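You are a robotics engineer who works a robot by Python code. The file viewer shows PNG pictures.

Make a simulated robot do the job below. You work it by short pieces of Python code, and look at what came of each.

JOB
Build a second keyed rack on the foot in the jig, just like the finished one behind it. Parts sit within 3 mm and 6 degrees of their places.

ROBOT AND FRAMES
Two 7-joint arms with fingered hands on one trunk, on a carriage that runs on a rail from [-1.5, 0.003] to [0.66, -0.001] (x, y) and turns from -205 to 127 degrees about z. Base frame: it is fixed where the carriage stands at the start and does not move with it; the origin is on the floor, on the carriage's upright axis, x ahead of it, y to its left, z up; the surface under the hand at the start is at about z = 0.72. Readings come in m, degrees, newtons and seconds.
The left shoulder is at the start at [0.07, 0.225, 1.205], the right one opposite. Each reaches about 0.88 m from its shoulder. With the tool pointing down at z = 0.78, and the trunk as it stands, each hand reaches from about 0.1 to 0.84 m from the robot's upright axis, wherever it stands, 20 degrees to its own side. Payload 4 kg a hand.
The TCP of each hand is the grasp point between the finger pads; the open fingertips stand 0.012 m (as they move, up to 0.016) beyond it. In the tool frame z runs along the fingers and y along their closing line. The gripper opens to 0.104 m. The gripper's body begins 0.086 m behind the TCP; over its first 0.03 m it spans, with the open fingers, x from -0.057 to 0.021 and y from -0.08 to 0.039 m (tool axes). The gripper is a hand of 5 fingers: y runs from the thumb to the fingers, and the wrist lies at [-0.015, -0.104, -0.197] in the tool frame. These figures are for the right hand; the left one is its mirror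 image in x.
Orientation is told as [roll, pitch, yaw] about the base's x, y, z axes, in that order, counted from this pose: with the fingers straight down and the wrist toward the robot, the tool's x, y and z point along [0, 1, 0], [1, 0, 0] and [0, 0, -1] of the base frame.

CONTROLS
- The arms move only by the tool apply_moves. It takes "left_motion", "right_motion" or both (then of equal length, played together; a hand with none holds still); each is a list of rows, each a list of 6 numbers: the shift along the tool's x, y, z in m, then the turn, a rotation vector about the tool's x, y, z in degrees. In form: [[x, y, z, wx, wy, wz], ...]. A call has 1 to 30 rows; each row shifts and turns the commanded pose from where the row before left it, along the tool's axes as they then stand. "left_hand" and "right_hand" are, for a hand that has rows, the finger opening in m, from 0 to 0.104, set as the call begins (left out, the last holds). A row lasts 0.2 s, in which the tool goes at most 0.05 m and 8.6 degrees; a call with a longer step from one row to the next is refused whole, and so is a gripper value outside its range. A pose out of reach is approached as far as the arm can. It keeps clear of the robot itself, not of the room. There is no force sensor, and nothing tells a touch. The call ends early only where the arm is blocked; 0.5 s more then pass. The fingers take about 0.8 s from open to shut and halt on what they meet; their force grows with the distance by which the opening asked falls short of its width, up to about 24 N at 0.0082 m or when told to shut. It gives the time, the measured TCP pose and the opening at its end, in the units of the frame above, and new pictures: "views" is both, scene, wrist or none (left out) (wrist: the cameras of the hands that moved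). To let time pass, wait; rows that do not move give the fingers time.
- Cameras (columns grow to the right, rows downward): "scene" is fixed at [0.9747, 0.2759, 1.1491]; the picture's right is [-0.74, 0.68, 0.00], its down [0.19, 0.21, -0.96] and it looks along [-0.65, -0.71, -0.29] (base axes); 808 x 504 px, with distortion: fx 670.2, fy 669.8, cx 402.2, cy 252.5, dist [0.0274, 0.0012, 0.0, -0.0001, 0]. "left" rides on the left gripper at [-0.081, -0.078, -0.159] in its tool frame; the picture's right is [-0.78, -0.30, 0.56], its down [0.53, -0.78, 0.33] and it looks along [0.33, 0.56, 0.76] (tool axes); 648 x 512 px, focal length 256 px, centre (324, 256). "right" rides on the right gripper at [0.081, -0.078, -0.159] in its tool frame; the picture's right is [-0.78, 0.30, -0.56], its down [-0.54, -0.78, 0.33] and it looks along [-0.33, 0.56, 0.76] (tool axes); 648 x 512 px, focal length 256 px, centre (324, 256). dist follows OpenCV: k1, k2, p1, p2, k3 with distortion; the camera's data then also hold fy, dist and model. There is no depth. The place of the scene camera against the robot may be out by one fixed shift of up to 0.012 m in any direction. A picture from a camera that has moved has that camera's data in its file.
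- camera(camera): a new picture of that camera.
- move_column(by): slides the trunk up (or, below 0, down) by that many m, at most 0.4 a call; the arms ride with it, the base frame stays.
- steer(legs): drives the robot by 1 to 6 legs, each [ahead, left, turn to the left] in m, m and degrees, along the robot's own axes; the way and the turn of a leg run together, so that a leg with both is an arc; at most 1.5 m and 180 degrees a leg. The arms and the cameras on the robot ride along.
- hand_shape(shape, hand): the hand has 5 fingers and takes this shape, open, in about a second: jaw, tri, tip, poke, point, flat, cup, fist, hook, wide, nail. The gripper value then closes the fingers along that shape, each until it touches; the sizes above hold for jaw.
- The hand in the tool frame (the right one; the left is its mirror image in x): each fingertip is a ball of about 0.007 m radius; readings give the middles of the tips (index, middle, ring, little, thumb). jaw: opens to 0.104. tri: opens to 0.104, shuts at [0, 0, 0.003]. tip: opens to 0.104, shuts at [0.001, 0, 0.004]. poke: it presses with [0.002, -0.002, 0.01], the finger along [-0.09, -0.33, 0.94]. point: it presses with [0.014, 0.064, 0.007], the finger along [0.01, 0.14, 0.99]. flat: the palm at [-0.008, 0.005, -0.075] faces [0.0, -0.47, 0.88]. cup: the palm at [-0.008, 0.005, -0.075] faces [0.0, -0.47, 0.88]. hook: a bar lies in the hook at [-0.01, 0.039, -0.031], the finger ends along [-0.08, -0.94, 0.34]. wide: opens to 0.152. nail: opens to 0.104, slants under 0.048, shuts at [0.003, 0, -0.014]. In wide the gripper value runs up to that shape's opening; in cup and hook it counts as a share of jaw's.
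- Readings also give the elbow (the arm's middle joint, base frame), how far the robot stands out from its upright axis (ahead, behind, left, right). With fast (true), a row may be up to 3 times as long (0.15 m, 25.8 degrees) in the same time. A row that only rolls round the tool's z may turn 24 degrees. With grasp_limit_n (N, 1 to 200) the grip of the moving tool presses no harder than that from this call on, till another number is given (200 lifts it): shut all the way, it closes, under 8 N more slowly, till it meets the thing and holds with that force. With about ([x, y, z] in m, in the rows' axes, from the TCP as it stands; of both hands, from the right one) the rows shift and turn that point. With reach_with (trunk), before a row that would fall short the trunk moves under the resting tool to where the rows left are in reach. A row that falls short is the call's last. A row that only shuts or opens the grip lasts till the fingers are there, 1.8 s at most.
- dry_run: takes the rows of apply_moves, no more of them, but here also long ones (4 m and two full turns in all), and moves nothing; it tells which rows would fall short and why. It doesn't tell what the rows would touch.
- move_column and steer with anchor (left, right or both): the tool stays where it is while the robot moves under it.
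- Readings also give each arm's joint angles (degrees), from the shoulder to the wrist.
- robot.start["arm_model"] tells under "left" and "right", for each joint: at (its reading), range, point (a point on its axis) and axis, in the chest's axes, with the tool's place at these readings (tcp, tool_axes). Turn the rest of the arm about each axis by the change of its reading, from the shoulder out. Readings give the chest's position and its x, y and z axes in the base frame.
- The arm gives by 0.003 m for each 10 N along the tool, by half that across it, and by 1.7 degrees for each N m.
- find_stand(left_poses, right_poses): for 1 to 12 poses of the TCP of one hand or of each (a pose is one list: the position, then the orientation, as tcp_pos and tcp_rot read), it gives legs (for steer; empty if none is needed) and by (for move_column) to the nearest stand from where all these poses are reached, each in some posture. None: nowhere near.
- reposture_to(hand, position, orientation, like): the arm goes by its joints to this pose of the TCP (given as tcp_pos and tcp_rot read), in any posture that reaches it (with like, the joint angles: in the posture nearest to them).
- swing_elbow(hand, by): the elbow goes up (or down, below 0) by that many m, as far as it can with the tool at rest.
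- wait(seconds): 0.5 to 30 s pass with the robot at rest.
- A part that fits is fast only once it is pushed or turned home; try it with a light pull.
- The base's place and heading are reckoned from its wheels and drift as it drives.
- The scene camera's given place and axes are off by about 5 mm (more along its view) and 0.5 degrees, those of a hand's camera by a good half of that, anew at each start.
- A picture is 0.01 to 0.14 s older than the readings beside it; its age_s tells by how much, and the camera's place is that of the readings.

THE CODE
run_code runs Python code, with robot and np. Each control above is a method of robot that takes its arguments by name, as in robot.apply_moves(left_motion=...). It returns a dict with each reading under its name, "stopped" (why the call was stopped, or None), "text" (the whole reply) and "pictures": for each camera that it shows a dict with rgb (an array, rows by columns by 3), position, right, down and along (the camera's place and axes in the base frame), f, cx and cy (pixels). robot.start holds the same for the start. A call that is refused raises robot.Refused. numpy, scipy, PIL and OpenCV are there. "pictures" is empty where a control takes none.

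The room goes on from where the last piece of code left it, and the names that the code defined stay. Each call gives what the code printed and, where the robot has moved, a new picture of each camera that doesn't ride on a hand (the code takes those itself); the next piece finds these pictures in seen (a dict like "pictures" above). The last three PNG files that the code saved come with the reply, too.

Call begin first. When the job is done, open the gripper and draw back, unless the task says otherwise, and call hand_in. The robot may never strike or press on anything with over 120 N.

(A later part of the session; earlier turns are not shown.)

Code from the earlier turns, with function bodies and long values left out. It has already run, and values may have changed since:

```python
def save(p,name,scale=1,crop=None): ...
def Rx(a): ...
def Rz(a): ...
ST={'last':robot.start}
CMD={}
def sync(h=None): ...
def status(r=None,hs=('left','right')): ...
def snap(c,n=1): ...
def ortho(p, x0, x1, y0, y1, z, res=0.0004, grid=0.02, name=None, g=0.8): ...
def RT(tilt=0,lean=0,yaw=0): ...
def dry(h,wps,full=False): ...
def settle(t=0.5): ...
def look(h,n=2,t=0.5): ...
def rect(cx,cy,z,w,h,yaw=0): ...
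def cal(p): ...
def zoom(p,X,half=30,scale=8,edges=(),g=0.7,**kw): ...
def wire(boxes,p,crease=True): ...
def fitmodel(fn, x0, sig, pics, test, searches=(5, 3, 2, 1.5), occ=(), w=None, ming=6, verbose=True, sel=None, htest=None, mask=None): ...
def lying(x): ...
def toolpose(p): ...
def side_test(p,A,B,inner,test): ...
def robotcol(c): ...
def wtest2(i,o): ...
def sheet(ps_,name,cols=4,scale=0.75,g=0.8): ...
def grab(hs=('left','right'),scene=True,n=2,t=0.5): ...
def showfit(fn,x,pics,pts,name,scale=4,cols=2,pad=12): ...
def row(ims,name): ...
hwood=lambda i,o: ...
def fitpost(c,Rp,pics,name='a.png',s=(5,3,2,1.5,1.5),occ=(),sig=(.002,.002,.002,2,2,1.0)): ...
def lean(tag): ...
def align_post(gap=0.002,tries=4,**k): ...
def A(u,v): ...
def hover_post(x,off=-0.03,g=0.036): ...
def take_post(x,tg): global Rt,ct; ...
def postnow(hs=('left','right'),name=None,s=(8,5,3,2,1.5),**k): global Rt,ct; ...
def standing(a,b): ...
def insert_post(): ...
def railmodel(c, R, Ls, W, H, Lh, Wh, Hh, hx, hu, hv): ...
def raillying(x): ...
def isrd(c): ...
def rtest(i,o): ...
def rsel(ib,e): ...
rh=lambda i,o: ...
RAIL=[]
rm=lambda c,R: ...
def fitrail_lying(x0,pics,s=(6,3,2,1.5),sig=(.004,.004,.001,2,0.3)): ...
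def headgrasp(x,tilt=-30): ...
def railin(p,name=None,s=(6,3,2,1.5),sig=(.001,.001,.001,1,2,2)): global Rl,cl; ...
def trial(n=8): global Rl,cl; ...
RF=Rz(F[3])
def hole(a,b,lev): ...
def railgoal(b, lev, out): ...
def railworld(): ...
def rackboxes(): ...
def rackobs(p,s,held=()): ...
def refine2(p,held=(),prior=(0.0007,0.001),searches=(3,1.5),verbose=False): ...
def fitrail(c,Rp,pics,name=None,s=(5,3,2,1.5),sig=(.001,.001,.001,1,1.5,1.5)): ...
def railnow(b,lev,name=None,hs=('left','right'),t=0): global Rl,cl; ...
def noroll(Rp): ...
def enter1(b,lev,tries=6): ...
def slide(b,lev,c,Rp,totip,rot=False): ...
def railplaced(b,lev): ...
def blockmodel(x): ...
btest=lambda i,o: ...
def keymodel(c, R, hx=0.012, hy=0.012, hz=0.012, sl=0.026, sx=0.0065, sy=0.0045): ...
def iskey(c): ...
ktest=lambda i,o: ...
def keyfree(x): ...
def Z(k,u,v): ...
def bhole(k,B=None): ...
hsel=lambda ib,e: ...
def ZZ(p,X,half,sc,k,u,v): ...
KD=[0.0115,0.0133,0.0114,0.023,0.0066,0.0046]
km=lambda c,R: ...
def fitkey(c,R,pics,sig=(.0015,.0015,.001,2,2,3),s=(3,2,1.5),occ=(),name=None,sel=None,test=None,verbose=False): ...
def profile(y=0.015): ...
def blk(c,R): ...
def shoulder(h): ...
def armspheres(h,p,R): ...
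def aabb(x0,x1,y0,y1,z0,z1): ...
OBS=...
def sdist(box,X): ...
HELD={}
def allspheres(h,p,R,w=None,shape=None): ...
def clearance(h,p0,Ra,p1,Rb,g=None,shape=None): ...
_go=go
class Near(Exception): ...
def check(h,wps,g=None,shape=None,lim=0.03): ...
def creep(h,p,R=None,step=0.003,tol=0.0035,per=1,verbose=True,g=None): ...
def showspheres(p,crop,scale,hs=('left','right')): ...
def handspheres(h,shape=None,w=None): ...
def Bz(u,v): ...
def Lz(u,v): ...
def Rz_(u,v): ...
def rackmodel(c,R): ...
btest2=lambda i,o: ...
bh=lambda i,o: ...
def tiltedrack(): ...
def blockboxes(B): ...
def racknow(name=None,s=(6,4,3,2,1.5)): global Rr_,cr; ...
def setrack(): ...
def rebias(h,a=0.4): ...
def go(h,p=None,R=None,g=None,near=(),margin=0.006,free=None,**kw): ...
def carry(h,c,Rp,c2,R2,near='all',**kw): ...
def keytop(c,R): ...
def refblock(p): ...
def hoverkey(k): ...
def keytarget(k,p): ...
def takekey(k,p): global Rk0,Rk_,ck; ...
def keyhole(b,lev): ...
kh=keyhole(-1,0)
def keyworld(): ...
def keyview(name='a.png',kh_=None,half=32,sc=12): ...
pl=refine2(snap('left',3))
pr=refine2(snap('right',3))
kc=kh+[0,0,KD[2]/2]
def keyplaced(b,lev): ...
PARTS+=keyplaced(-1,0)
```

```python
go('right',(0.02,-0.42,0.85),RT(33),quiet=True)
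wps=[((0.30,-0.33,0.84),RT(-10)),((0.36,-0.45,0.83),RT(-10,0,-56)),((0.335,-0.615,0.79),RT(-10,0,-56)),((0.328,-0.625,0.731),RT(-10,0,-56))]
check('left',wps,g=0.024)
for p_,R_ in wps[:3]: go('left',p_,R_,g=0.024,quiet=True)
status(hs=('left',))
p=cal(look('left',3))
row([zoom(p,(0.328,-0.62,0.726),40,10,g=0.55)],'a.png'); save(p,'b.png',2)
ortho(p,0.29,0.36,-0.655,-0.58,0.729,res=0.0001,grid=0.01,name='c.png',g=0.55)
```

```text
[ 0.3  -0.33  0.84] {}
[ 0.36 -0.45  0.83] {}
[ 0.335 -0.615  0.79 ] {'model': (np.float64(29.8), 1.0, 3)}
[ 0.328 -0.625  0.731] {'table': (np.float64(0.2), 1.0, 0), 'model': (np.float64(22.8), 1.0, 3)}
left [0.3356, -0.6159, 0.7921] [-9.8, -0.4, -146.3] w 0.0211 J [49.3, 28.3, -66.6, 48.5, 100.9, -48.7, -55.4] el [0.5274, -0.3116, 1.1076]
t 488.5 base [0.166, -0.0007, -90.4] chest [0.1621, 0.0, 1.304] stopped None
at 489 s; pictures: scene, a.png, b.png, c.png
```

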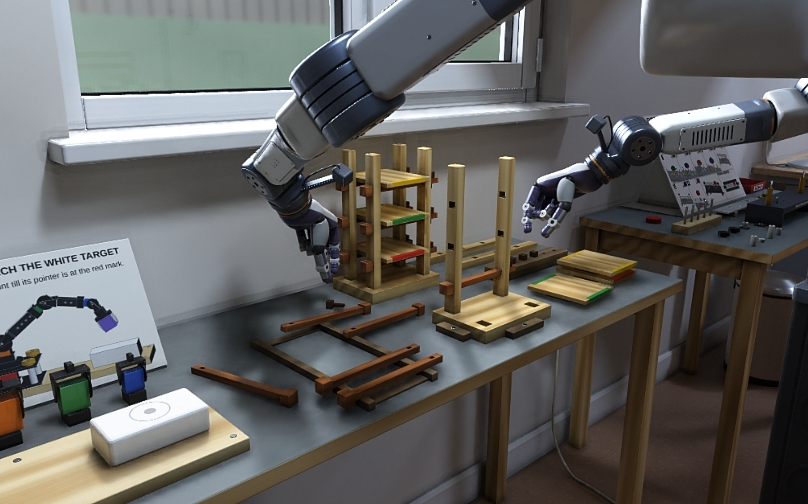

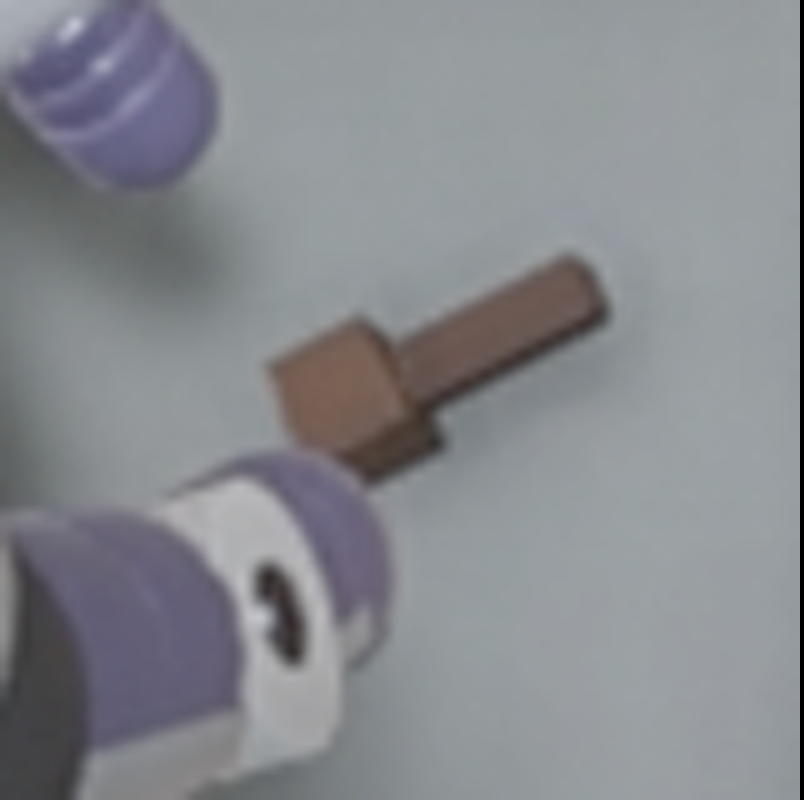

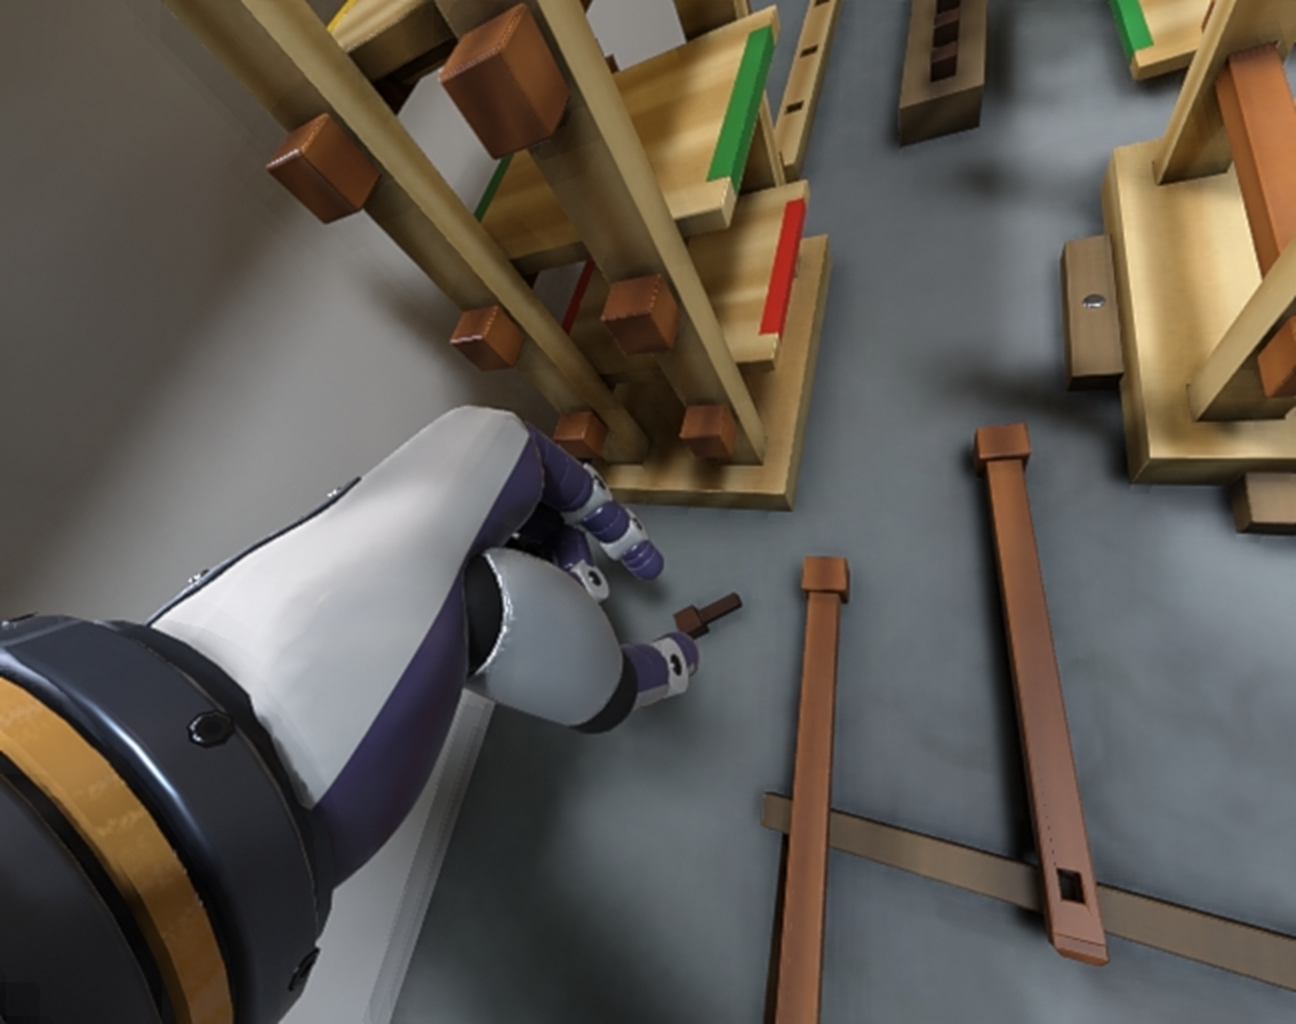

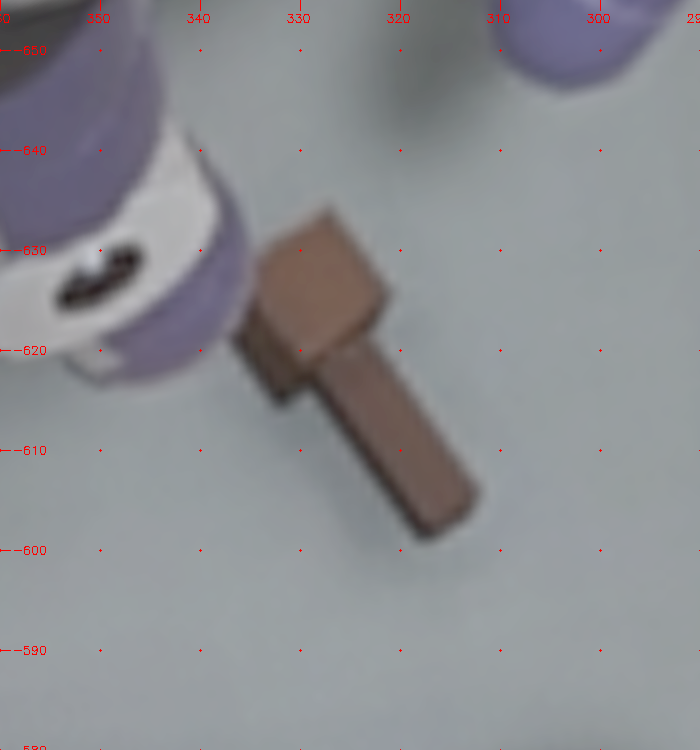

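```python
def lyingkey(x):
    z=Rz(x[3])@np.array([1,0,0.]); y=np.array([0,0,1.]); R=np.column_stack([np.cross(y,z),y,z]); R=R@Rx(x[4])
    return keymodel(np.array(x[:3]),R,*x[5:11])
x0=[0.3285,-0.6255,0.7262,-56,0,0.0104,0.0124,0.0104,0.021,0.0062,0.0042]
tk=lambda i,o: i.sum()<o.sum()-15 and i[0]>i[2]
ps=cal(snap('scene',3))
xk,pts=fitmodel(lyingkey,x0,[.002,.002,.001,3,3]+[.001]*6,[p,ps],tk,searches=(3,2,1.5),ming=3)
row([zoom(p,xk[:3],30,12,wire(lyingkey(xk)[0],p),g=0.55,pts=pts[0]),zoom(ps,xk[:3],20,18,wire(lyingkey(xk)[0],ps),g=0.55,pts=pts[1])],'a.png')
print(ST['last']['left_fingertips'],ST['last']['left_shape'])
```

```text
fit [  0.3293  -0.6245   0.7273 -55.5565   1.8677   0.0112   0.0128   0.0106   0.0209   0.0066   0.0045] 
  sd [0.0003 0.0003 0.0006 1.1155 1.9045 0.0005 0.0008 0.0005 0.0005 0.0004 0.0007] n [27, 12] med 0.08
[[-0.0003, 0.0183, 0.0037], [0.0088, -0.004, -0.0475], [0.0254, -0.0065, -0.0562], [0.0366, -0.0082, -0.0622], [-0.0003, -0.0203, 0.0036]] tip
at 489 s; pictures: a.png
```

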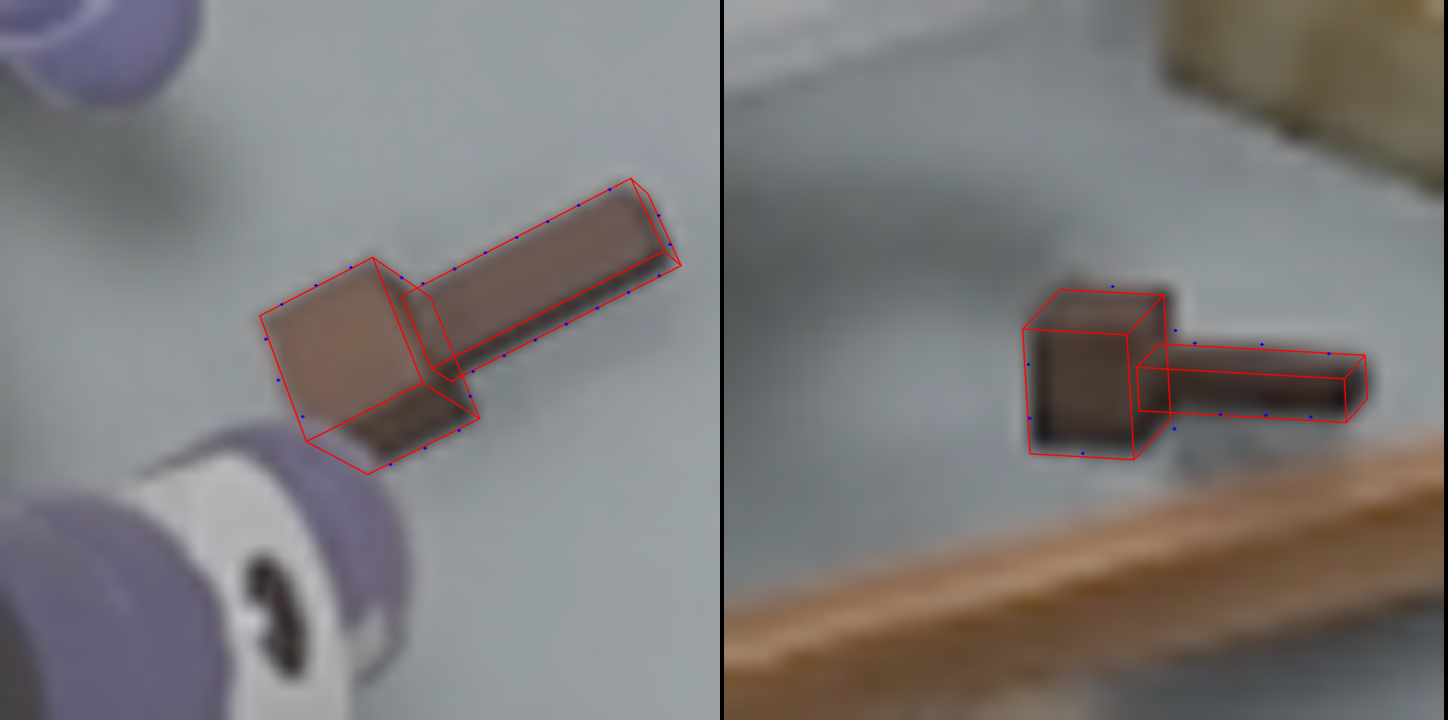

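```python
Rg=RT(-25,0,xk[3]); tg=np.array([xk[0],xk[1],0.7285])-Rg@np.array([0,0,0.0037])
wps=[(tg+[0,0,0.045],Rg),(tg+[0,0,0.016],Rg),(tg,Rg)]
check('left',wps,g=0.026); dry('left',wps)
go('left',*wps[0],g=0.027,quiet=True)
go('left',*wps[1],step=0.01)
p=cal(look('left',3))
x0=list(xk); x0[2]=0.7268; x0[4]=0
xk2,pts=fitmodel(lyingkey,x0,[.002,.002,.0003,3,0.5]+[0]*6,[p],tk,searches=(4,2,1.5),ming=3)
row([zoom(p,xk[:3],40,10,wire(lyingkey(xk2)[0],p),g=0.55,pts=pts[0])],'a.png')
t,R=toolpose(p); print(t,CMD['left'][0],ST['last']['left_fingertips'],ST['last']['left_joints'] if 'left_joints' in ST['last'] else list(ST['last'].keys()))
```

```text
[ 0.33  -0.626  0.777] {'sill': (np.float64(19.1), 1.0, 40), 'model': (np.float64(28.6), 1.0, 2)}
[ 0.33  -0.626  0.748] {'table': (np.float64(17.7), 1.0, 0), 'sill': (np.float64(19.1), 0.0, 40), 'model': (np.float64(28.6), 0.0, 2)}
[ 0.33  -0.626  0.732] {'table': (np.float64(1.7), 1.0, 0), 'model': (np.float64(28.6), 0.0, 2)}
left hand would fall short: row 1, 2, 3 (row 1: the arm is stretched; short by 0.006 m and 5.0 degrees; the last pose is in reach with the trunk moved by -0.2 m; with reach_with the robot looks for a place from which the rows are in reach)
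left at [ 0.3319 -0.6212  0.7793] [-20.3, -0.3, -145.8] err mm [ 1.7  4.6 31.4] deg [-4.1 -2.4 -0.2] w 0.0244
fit [  0.3291  -0.6254   0.7268 -55.2038   0.0329   0.0112   0.0128   0.0106   0.0209   0.0066   0.0045] 
  sd [0.0003 0.0003 0.0003 0.9316 0.4984 0.     0.     0.     0.     0.     0.    ] n [24] med 0.11
[ 0.3309 -0.6212  0.7797] [ 0.3309 -0.624   0.7604] [[-0.0001, 0.0211, 0.0048], [0.0088, -0.004, -0.0475], [0.0254, -0.0065, -0.0562], [0.0366, -0.0082, -0.0622], [0.0008, -0.0215, 0.0035]] ['stopped', 'text', 'time_s', 'left_tcp_pos', 'left_tcp_rot', 'left_grip_width', 'left_shape', 'left_fingertips', 'left_joint angles', 'left_elbow', 'right_tcp_pos', 'right_tcp_rot', 'right_grip_width', 'right_shape', 'right_fingertips', 'right_joint angles', 'right_elbow', 'trunk travel left (down, up)', 'robot x, y, heading', 'stands out', 'chest position', 'chest axes', 'pictures']
at 491 s; pictures: scene, a.png
```

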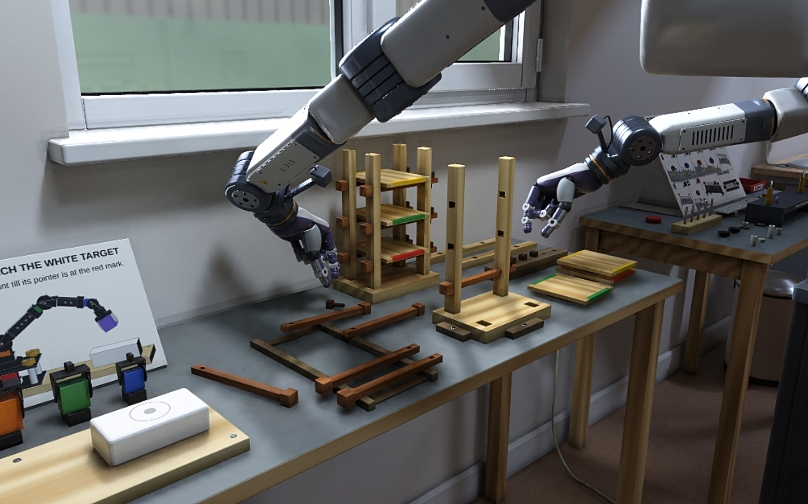

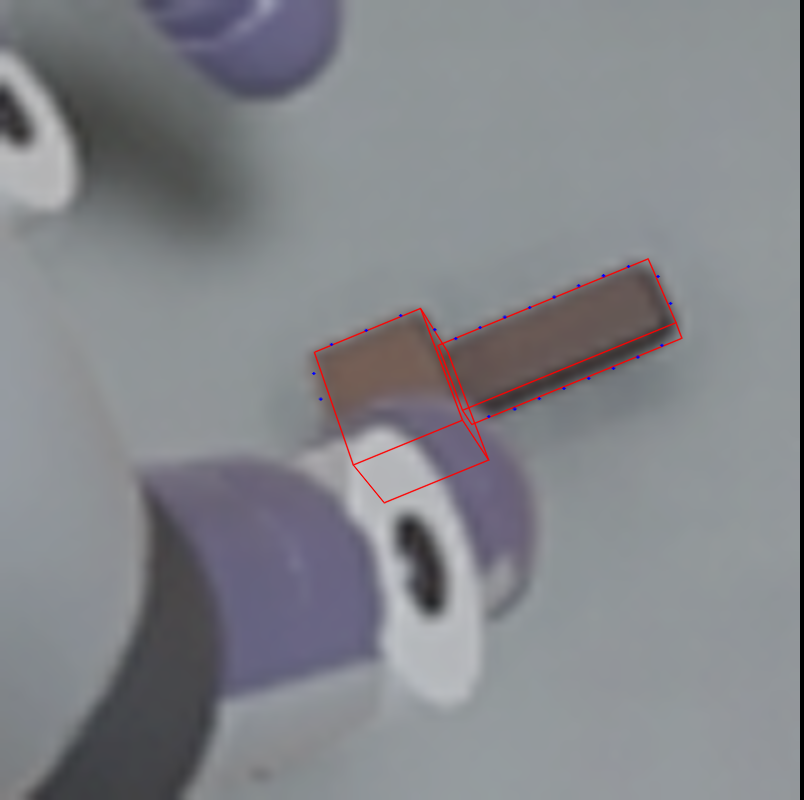

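```python
print(ST['last']['text'][:600]); sync('left')
Rg=RT(-8,0,-55.4); tg=np.array([0.3292,-0.625,0.7285])-Rg@np.array([0,0,0.0037])
_go('left',tg+[0,0,0.055],Rg,step=0.01); sync('left')
_go('left',tg+[0,0,0.04],Rg,step=0.01)
dry('left',[(tg+[0,0,0.016],Rg),(tg,Rg),(tg-[0,0,0.005],Rg)])
status()
```

```text
time_s: 491.2
left_tcp_pos: [0.3315, -0.6213, 0.7793]
left_tcp_rot: [-20.3, -0.3, -145.8]
left_grip_width: 0.0244
left_shape: tip
left_fingertips: [[-0.0001, 0.0211, 0.0048], [0.0088, -0.004, -0.0475], [0.0254, -0.0065, -0.0562], [0.0366, -0.0082, -0.0622], [0.0008, -0.0215, 0.0035]]
left_joint angles: [56.8, 10.2, -64.3, 6.4, 114.4, -64.6, -76.3]
left_elbow: [0.4232, -0.3608, 1.1274]
right_tcp_pos: [0.0214, -0.4202, 0.851]
right_tcp_rot: [33.2, -0.2, -90.2]
right_grip_width: 0.0217
right_shape: tip
right_fingertips: [[-0.0001, 0.0178, 0.0044], [-0.0083, -0.0034, -0.0477], [-0.0247, -0.0068, -
left at [ 0.3295 -0.6251  0.789 ] [-8.5, 0.1, -145.4] err mm [0.  0.3 1.8] deg [0.5 0.2 0. ] w 0.0244
left at [ 0.3285 -0.6263  0.7715] [-8.0, 0.2, -145.5] err mm [-1.  -0.9 -0.7] deg [ 0.1 -0.2 -0.1] w 0.0244
every row is in reach
left [0.3285, -0.6263, 0.7715] [-8.0, 0.2, -145.5] w 0.0244 J [49.6, 24.0, -67.1, 41.5, 101.2, -46.5, -58.8] el [0.5054, -0.3221, 1.1037]
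right [0.0213, -0.4203, 0.8509] [33.2, -0.1, -90.2] w 0.0217 J [3.1, 50.3, -43.5, 115.0, 22.2, -33.2, 67.2] el [-0.3175, -0.0912, 1.0782]
t 493.2 base [0.166, -0.0007, -90.4] chest [0.1618, 0.0001, 1.3065] stopped None
at 493 s; pictures: scene
```

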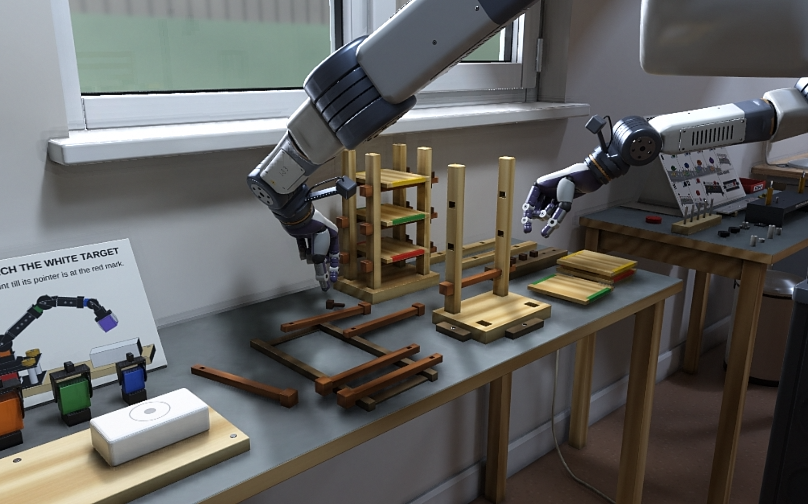

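```python
def lookkey(x,name='a.png'):
    p=cal(look('left',3)); x0=list(x); x0[2]=0.7268; x0[4]=0
    x2,pts=fitmodel(lyingkey,x0,[.002,.002,.0003,3,0.5]+[0]*6,[p],tk,searches=(4,2,1.5),ming=3,verbose=False)
    t,R=toolpose(p); d=np.array([x2[0],x2[1],0.7285])-(t+R@np.array([0,0,0.004]))
    print(np.round(x2[:4],4),len(pts[0]),'to go',np.round(d*1000,1))
    row([zoom(p,x2[:3],40,10,wire(lyingkey(x2)[0],p),g=0.55,pts=pts[0])],name); return x2,d,p
go('left',tg+[0,0,0.018],Rg,step=0.01,quiet=True)
xk2,d,p=lookkey(xk2,'b.png')
if np.abs(d[:2]).max()<0.004:
    _go('left',CMD['left'][0]+d*[1,1,0],quiet=True)
    creep('left',CMD['left'][0]+[0,0,d[2]+0.001],step=0.004,tol=0.003)
    xk2,d,p=lookkey(xk2)
```

```text
[  0.3291  -0.6252   0.7269 -54.9466] 37 to go [  0.   -0.6 -17. ]
creep ok cmd [ 0.3291 -0.6265  0.7339] meas [ 0.3302 -0.6262  0.7334] [-7.9, 0.2, -145.5] lag mm [-0.2 -1.7 -1.8 -0.5]
[  0.3297  -0.6254   0.7269 -54.6387] 37 to go [-0.6 -0.4 -0.4]
at 498 s; pictures: scene, b.png, a.png
```

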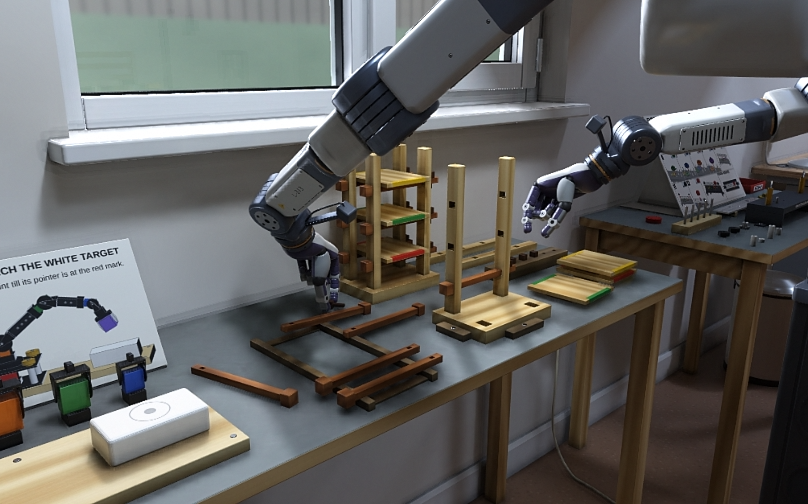

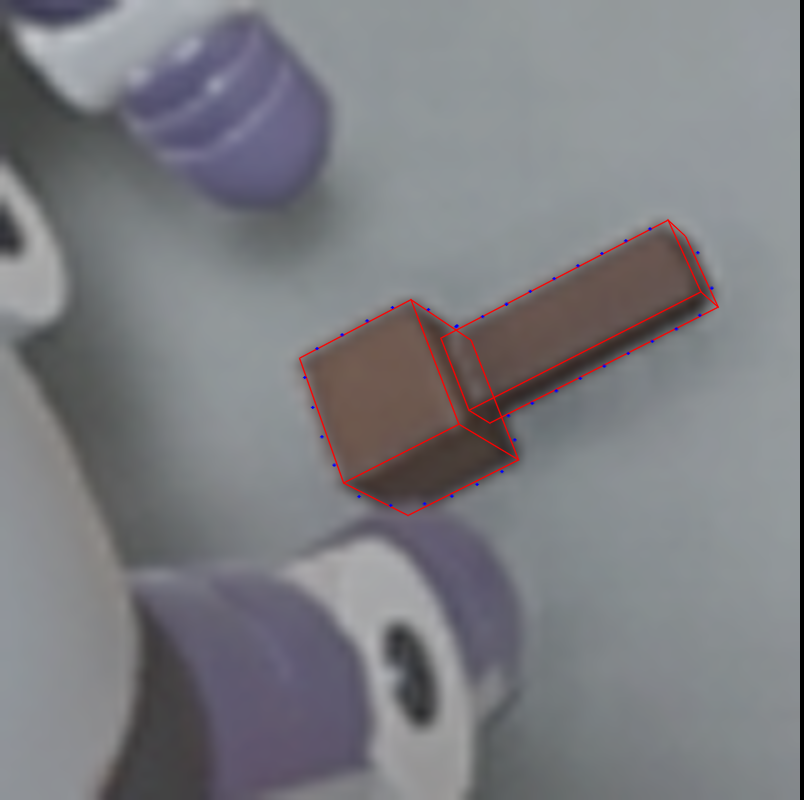

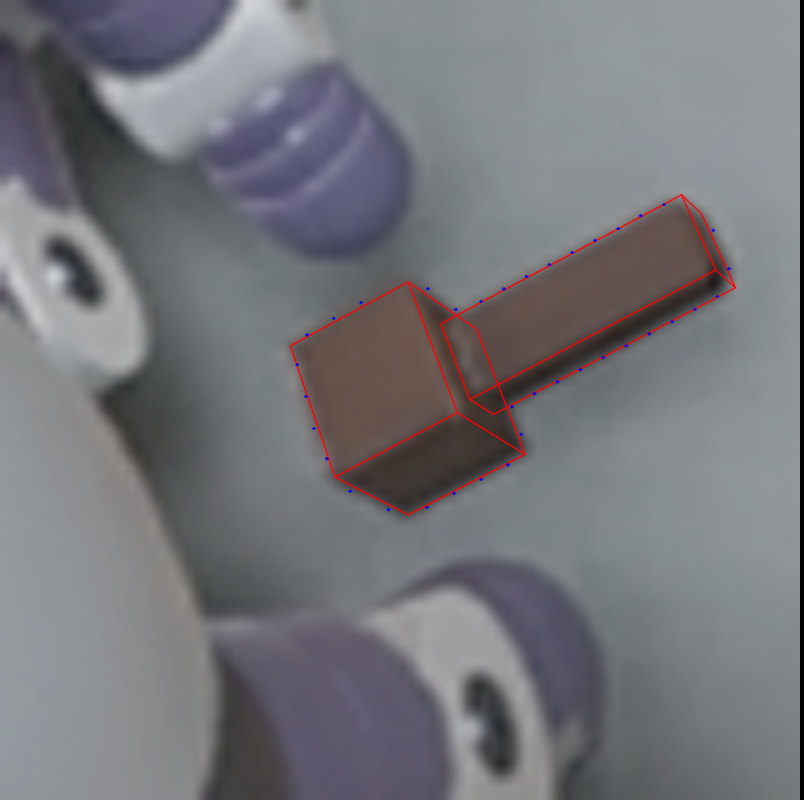

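```python
_go('left',CMD['left'][0]+[-0.0003,-0.0002,-0.0008],quiet=True)
r=_go('left',g=0.0,hold=6,grasp_limit_n=4); print(r['left_fingertips'])
xk2,d,p=lookkey(xk2,'b.png')
t,R=toolpose(p); b0=lyingkey(xk2)[0][0]; ckl=R.T@(b0[0]-t); Rkl=R.T@b0[1]; print(ckl*1000)
KD[:]=[0.0112,0.0128,0.0106,0.0209,0.0066,0.0045]; KL=KD[2]/2+KD[3]
if 0.006<r['left_grip_width']<0.014:
    _go('left',CMD['left'][0]+[0,0,0.04],step=0.007)
    p=cal(look('left',3)); t,R=toolpose(p)
    row([zoom(p,t+R@ckl,40,10,wire(km(t+R@ckl,R@Rkl)[0],p),g=0.55)],'a.png'); print(ST['last']['left_fingertips'])
```

```text
left at [ 0.33   -0.6262  0.7324] [-7.9, 0.2, -145.5] err mm [ 1.2  0.5 -0.7] deg [-0.  -0.2 -0.1] w 0.005
[[-0.0013, 0.0092, 0.0047], [0.0089, -0.0036, -0.0535], [0.0249, -0.0073, -0.0617], [0.0362, -0.0077, -0.0657], [0.0003, -0.0133, 0.0031]]
[  0.3297  -0.6253   0.7269 -57.8748] 32 to go [0.9 0.6 0.4]
[ 0.1624 -1.0654  5.2176]
at 501 s; pictures: scene, b.png
```

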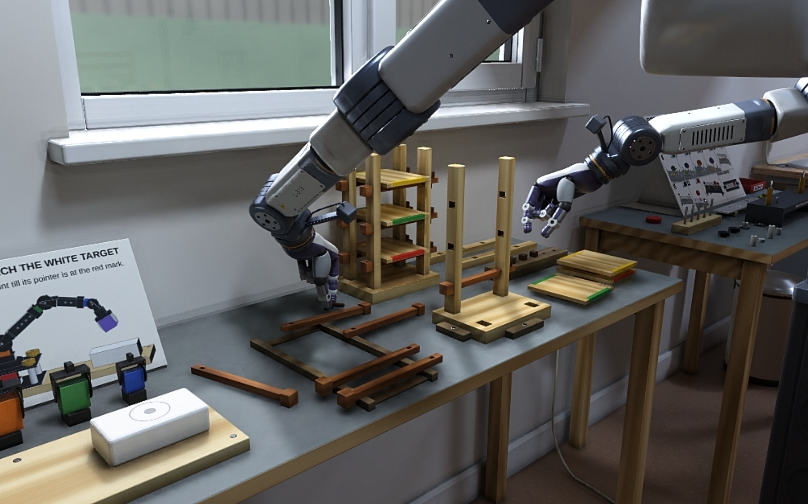

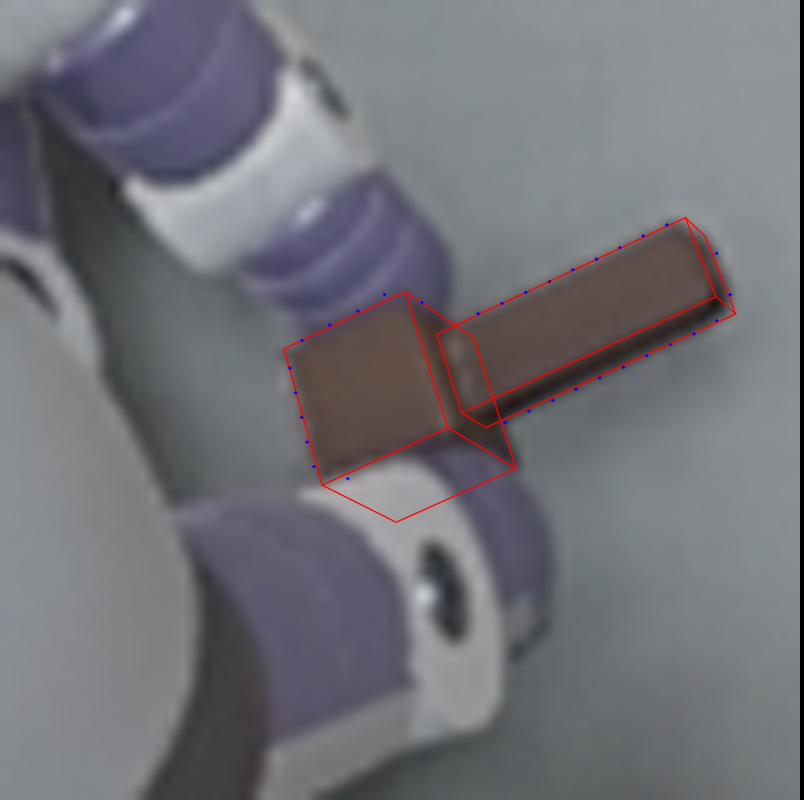

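```python
_go('left',CMD['left'][0]+[0,0,0.04],step=0.007)
p=cal(look('left',3)); t,R=toolpose(p)
row([zoom(p,t+R@ckl,40,10,wire(km(t+R@ckl,R@Rkl)[0],p),g=0.55)],'a.png'); print(ST['last']['left_fingertips'])
print(RAIL)
Rst=RT(82,0,-88.4)
wps=[((0.36,-0.52,0.82),CMD['left'][1]),((0.38,-0.40,0.84),RT(0,0,-88)),((0.375,-0.34,0.82),RT(45,0,-88)),((0.371,-0.331,0.80),Rst),((0.371,-0.331,0.76),Rst)]
check('left',wps); dry('left',wps); print(ST['last']['stands out'])
```

```text
left at [ 0.3275 -0.6263  0.7721] [-7.9, 0.2, -145.5] err mm [-1.3  0.4 -1. ] deg [-0.  -0.2 -0.1] w 0.0051
[[-0.0013, 0.0092, 0.0047], [0.0081, -0.0039, -0.0552], [0.0254, -0.0061, -0.0614], [0.035, -0.0069, -0.0672], [0.0003, -0.0133, 0.0031]]
[array([ 0.5187, -0.3272,  0.7378,  1.593 ,  0.1625,  0.166 ,  0.0118,  0.01  ,  0.015 ,  0.0176,  0.0176,  0.148 ,  0.0075,  0.0055]), array([ 0.5203, -0.3722,  0.7369,  1.699 ,  0.324 ,  0.166 ,  0.0118,  0.01  ,  0.015 ,  0.0176,  0.0176,  0.148 ,  0.0075,  0.0055]), array([ 0.5215, -0.4172,  0.7371,  1.653 ,  0.1869,  0.166 ,  0.0118,  0.01  ,  0.015 ,  0.0176,  0.0176,  0.148 ,  0.0075,  0.0055]), array([  0.2418,  -0.4997,   0.7304, 185.6456,   2.5392,   0.166 ,   0.0118,   0.01  ,   0.015 ,   0.0176,   0.0176,   0.148 ,   0.0075,   0.0055]), array([  0.3077,  -0.565 ,   0.7298, 183.7332,   4.6391,   0.166 ,   0.0118,   0.01  ,   0.015 ,   0.0176,   0.0176,   0.148 ,   0.0075,   0.0055]), array([  0.572 ,  -0.3952,   0.7294, 105.6977,  -1.3391,   0.166 ,   0.0118,   0.01  ,   0.015 ,   0.0176,   0.0176,   0.148 ,   0.0075,   0.0055])]
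[ 0.36 -0.52  0.82] {'model': (np.float64(26.6), 0.0, 3)}
[ 0.38 -0.4   0.84] {}
[ 0.375 -0.34   0.82 ] {}
[ 0.371 -0.331  0.8  ] {}
[ 0.371 -0.331  0.76 ] {'table': (np.float64(29.1), 1.0, 3), 'rails': (np.float64(5.9), 1.0, 1), 'tray': (np.float64(19.8), 1.0, 21)}
every row is in reach
[0.698, 0.228, 0.72, 1.882]
at 503 s; pictures: scene, a.png
```

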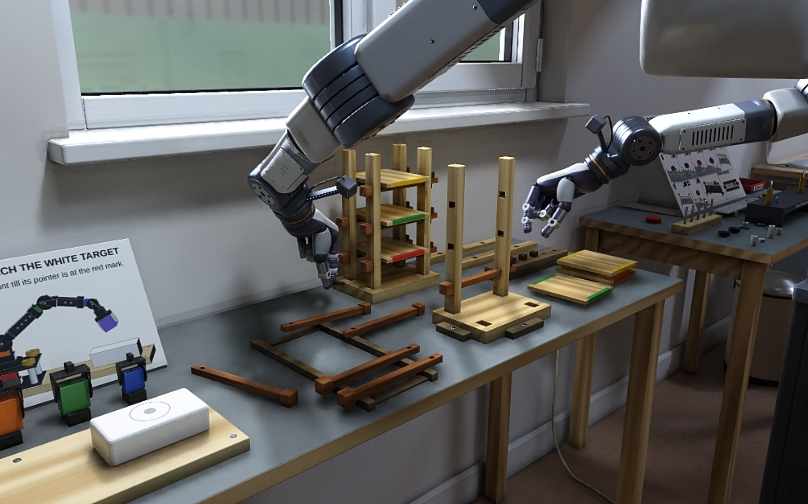

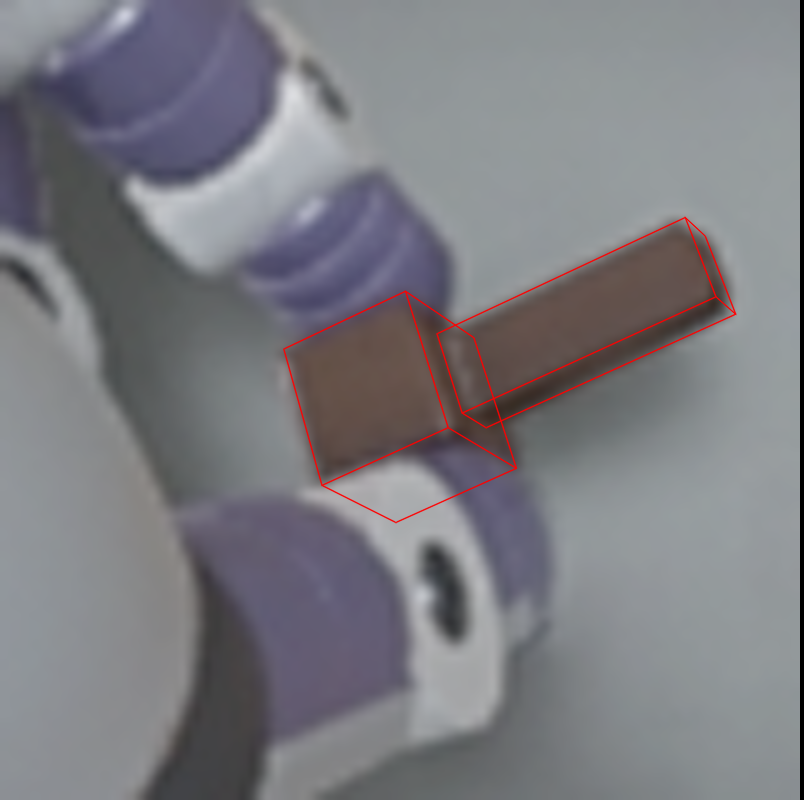

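```python
go('left',*wps[0],quiet=True); go('left',(0.40,-0.37,0.82),RT(0,0,-88),quiet=True)
p=cal(look('left',3)); x,pts=fitrail_lying(RAIL[0],[p]); RAIL0a=x.copy()
row([zoom(p,(0.42,-0.33,0.74),(200,130),4,wire(raillying(x)[0],p),g=0.6,pts=pts[0])],'a.png')
go('left',(0.385,-0.34,0.81),RT(45,0,-88),quiet=True)
p=cal(look('left',3)); x,pts=fitrail_lying(RAIL0a,[p],sig=(.004,.004,.0003,1,0.2))
Rup_k=Rz(1.6); Rst=Rup_k@Rkl.T
if Rst[0,1]>0: Rst=Rz(181.6)@Rkl.T
print(np.round(Rst,2))
h0=RAIL0a[:3]+Rz(RAIL0a[3])@np.array([-0.1473,0,0.005]); print(h0)
wps=[(h0+[0,0,KL+0.02]-Rst@ckl,Rst)]; check('left',wps); dry('left',wps)
```

```text
fit [ 0.5199 -0.3265  0.7375  1.6152  0.1057  0.166   0.0118  0.01    0.015   0.0176  0.0176  0.148   0.0075  0.0055] 
  sd [0.0002 0.0001 0.0007 0.0627 0.2749 0.     0.     0.     0.     0.     0.     0.     0.     0.    ] n [209] med 0.15
fit [ 0.5203 -0.327   0.7369  1.9604 -0.1776  0.166   0.0118  0.01    0.015   0.0176  0.0176  0.148   0.0075  0.0055] 
  sd [0.0002 0.0003 0.0002 0.2    0.154  0.     0.     0.     0.     0.     0.     0.     0.     0.    ] n [215] med 0.14
[[ 0.05 -1.    0.02]
 [-0.14 -0.03 -0.99]
 [ 0.99  0.04 -0.14]]
[ 0.3726 -0.3307  0.7425]
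[ 0.371 -0.326  0.789] {}
every row is in reach
at 509 s; pictures: scene, a.png
```

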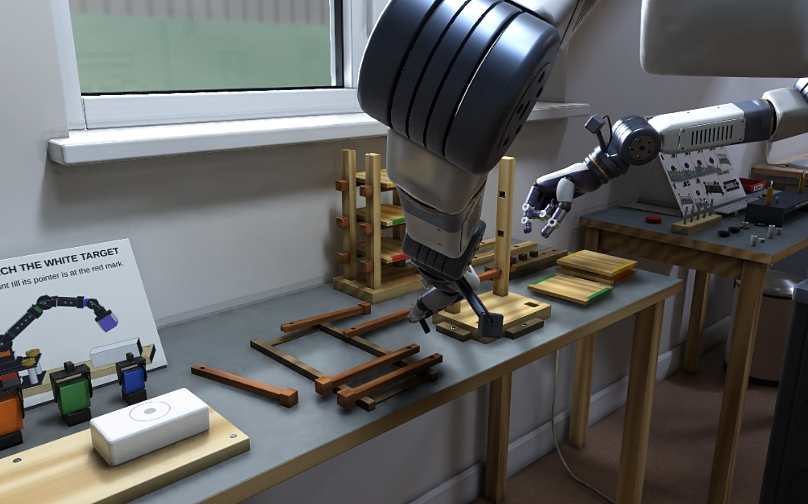

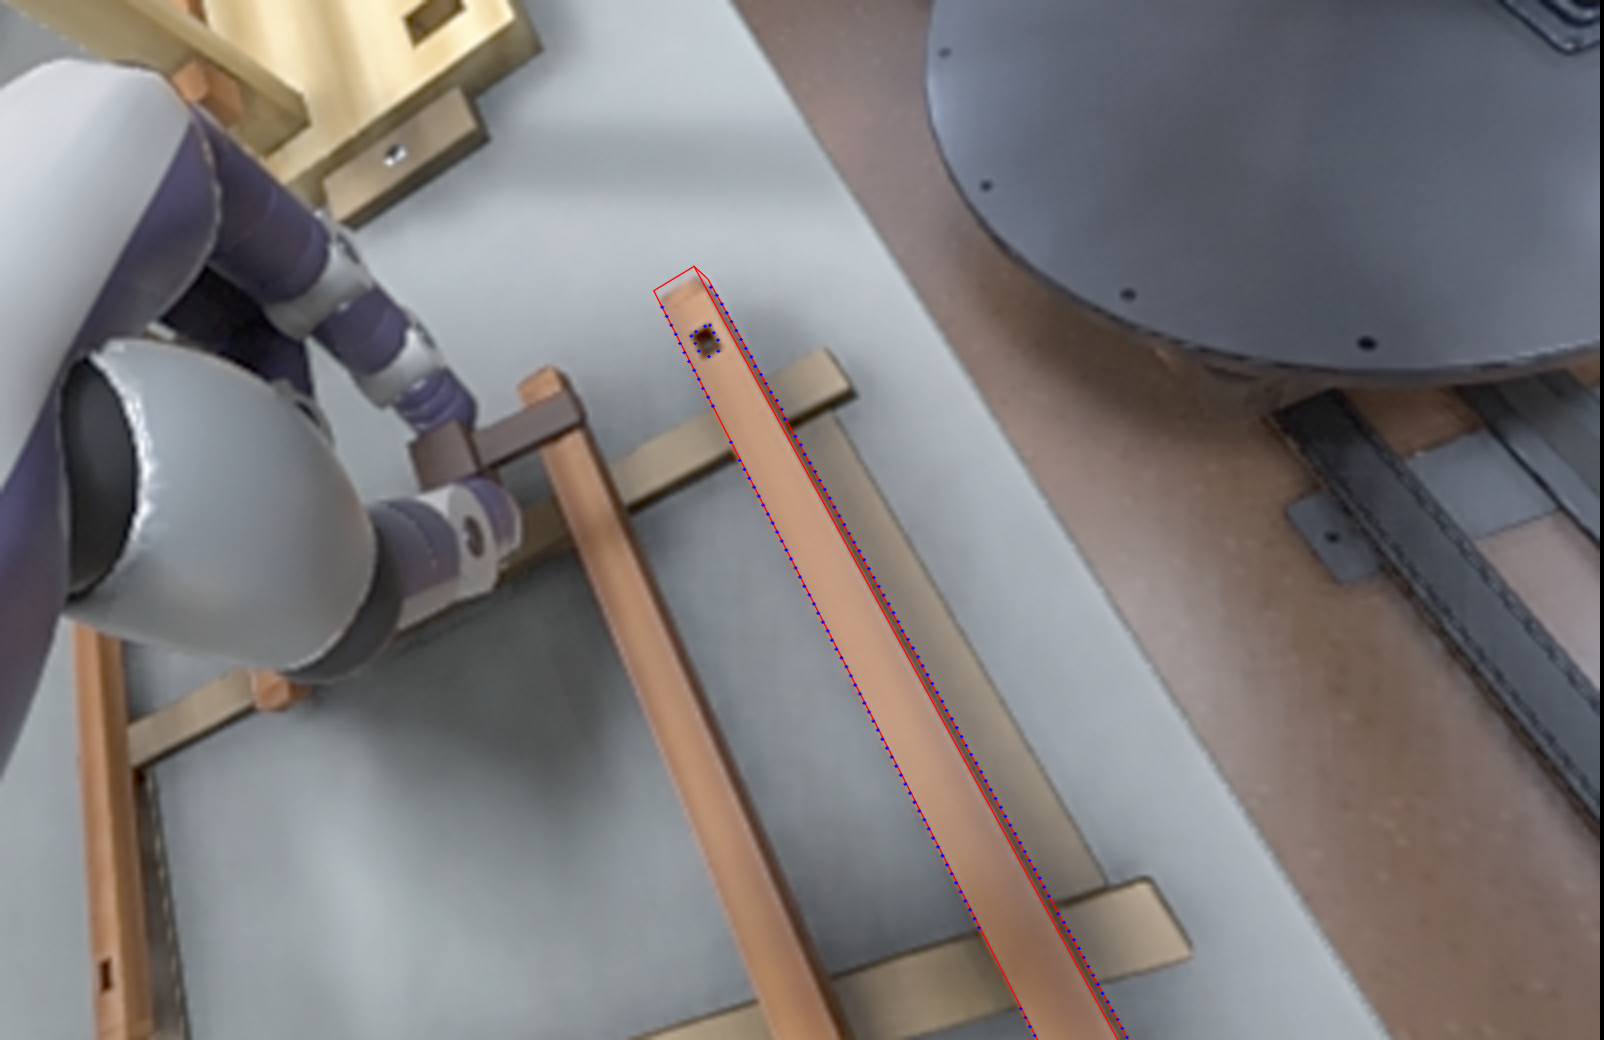

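```python
h0=np.array([0.3722,-0.3312,0.7422])
go('left',h0+[0,0,KL+0.02]-Rst@ckl,Rst,astep=6)
wr=[((0.02,-0.33,0.85),RT(33)),((0.20,-0.32,0.83),RT(33)),((0.28,-0.345,0.80),RT(33))]
check('right',wr); dry('right',wr)
```

```text
left at [ 0.3698 -0.3242  0.7891] [82.6, -2.3, -178.1] err mm [-1.2  1.8  0.1] deg [-0.5 -0.1  0.2] w 0.005
[ 0.02 -0.33  0.85] {}
[ 0.2  -0.32  0.83] {}
[ 0.28  -0.345  0.8  ] {}
every row is in reach
at 511 s; pictures: scene
```

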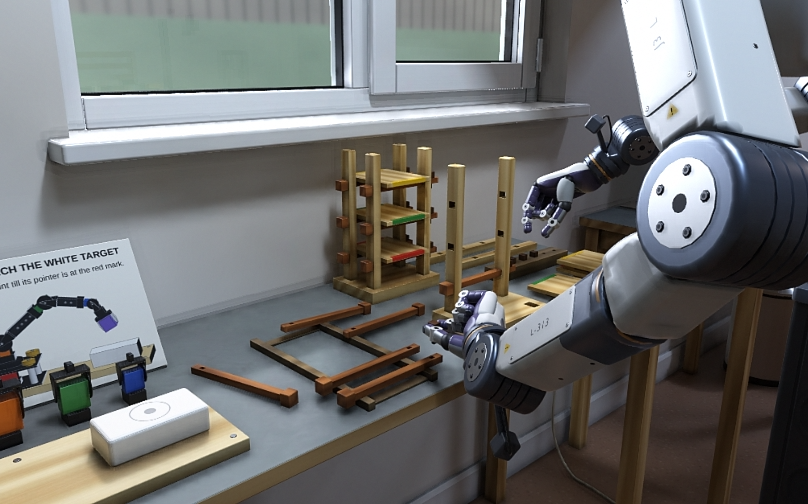

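```python
for p_,R_ in wr: go('right',p_,R_,quiet=True)
def lkview(name='a.png'):
    pl=cal(snap('left',3)); pr=cal(snap('right',3)); ps=cal(snap('scene',3))
    t,R=toolpose(pl); c,Rk=t+R@ckl,R@Rkl; print('tip-hole',np.round((c-KL*Rk[:,2]-h0)*1000,1))
    hr=rect(h0[0],h0[1],h0[2],0.0075,0.0055,1.6); rb=raillying(RAIL0a)[0][:1]
    X=(c+h0)/2
    row([zoom(pl,X,50,6,wire(km(c,Rk)[0]+rb,pl)+hr,g=0.55),zoom(pr,X,40,8,wire(km(c,Rk)[0]+rb,pr)+hr,g=0.55),zoom(ps,X,30,10,wire(km(c,Rk)[0]+rb,ps)+hr,g=0.55)],name)
    return pl,pr,ps
settle(); pl,pr,ps=lkview(); save(pr,'b.png',2)
```

```text
tip-hole [-1.8  0.6 18.6]
at 515 s; pictures: scene, a.png, b.png
```

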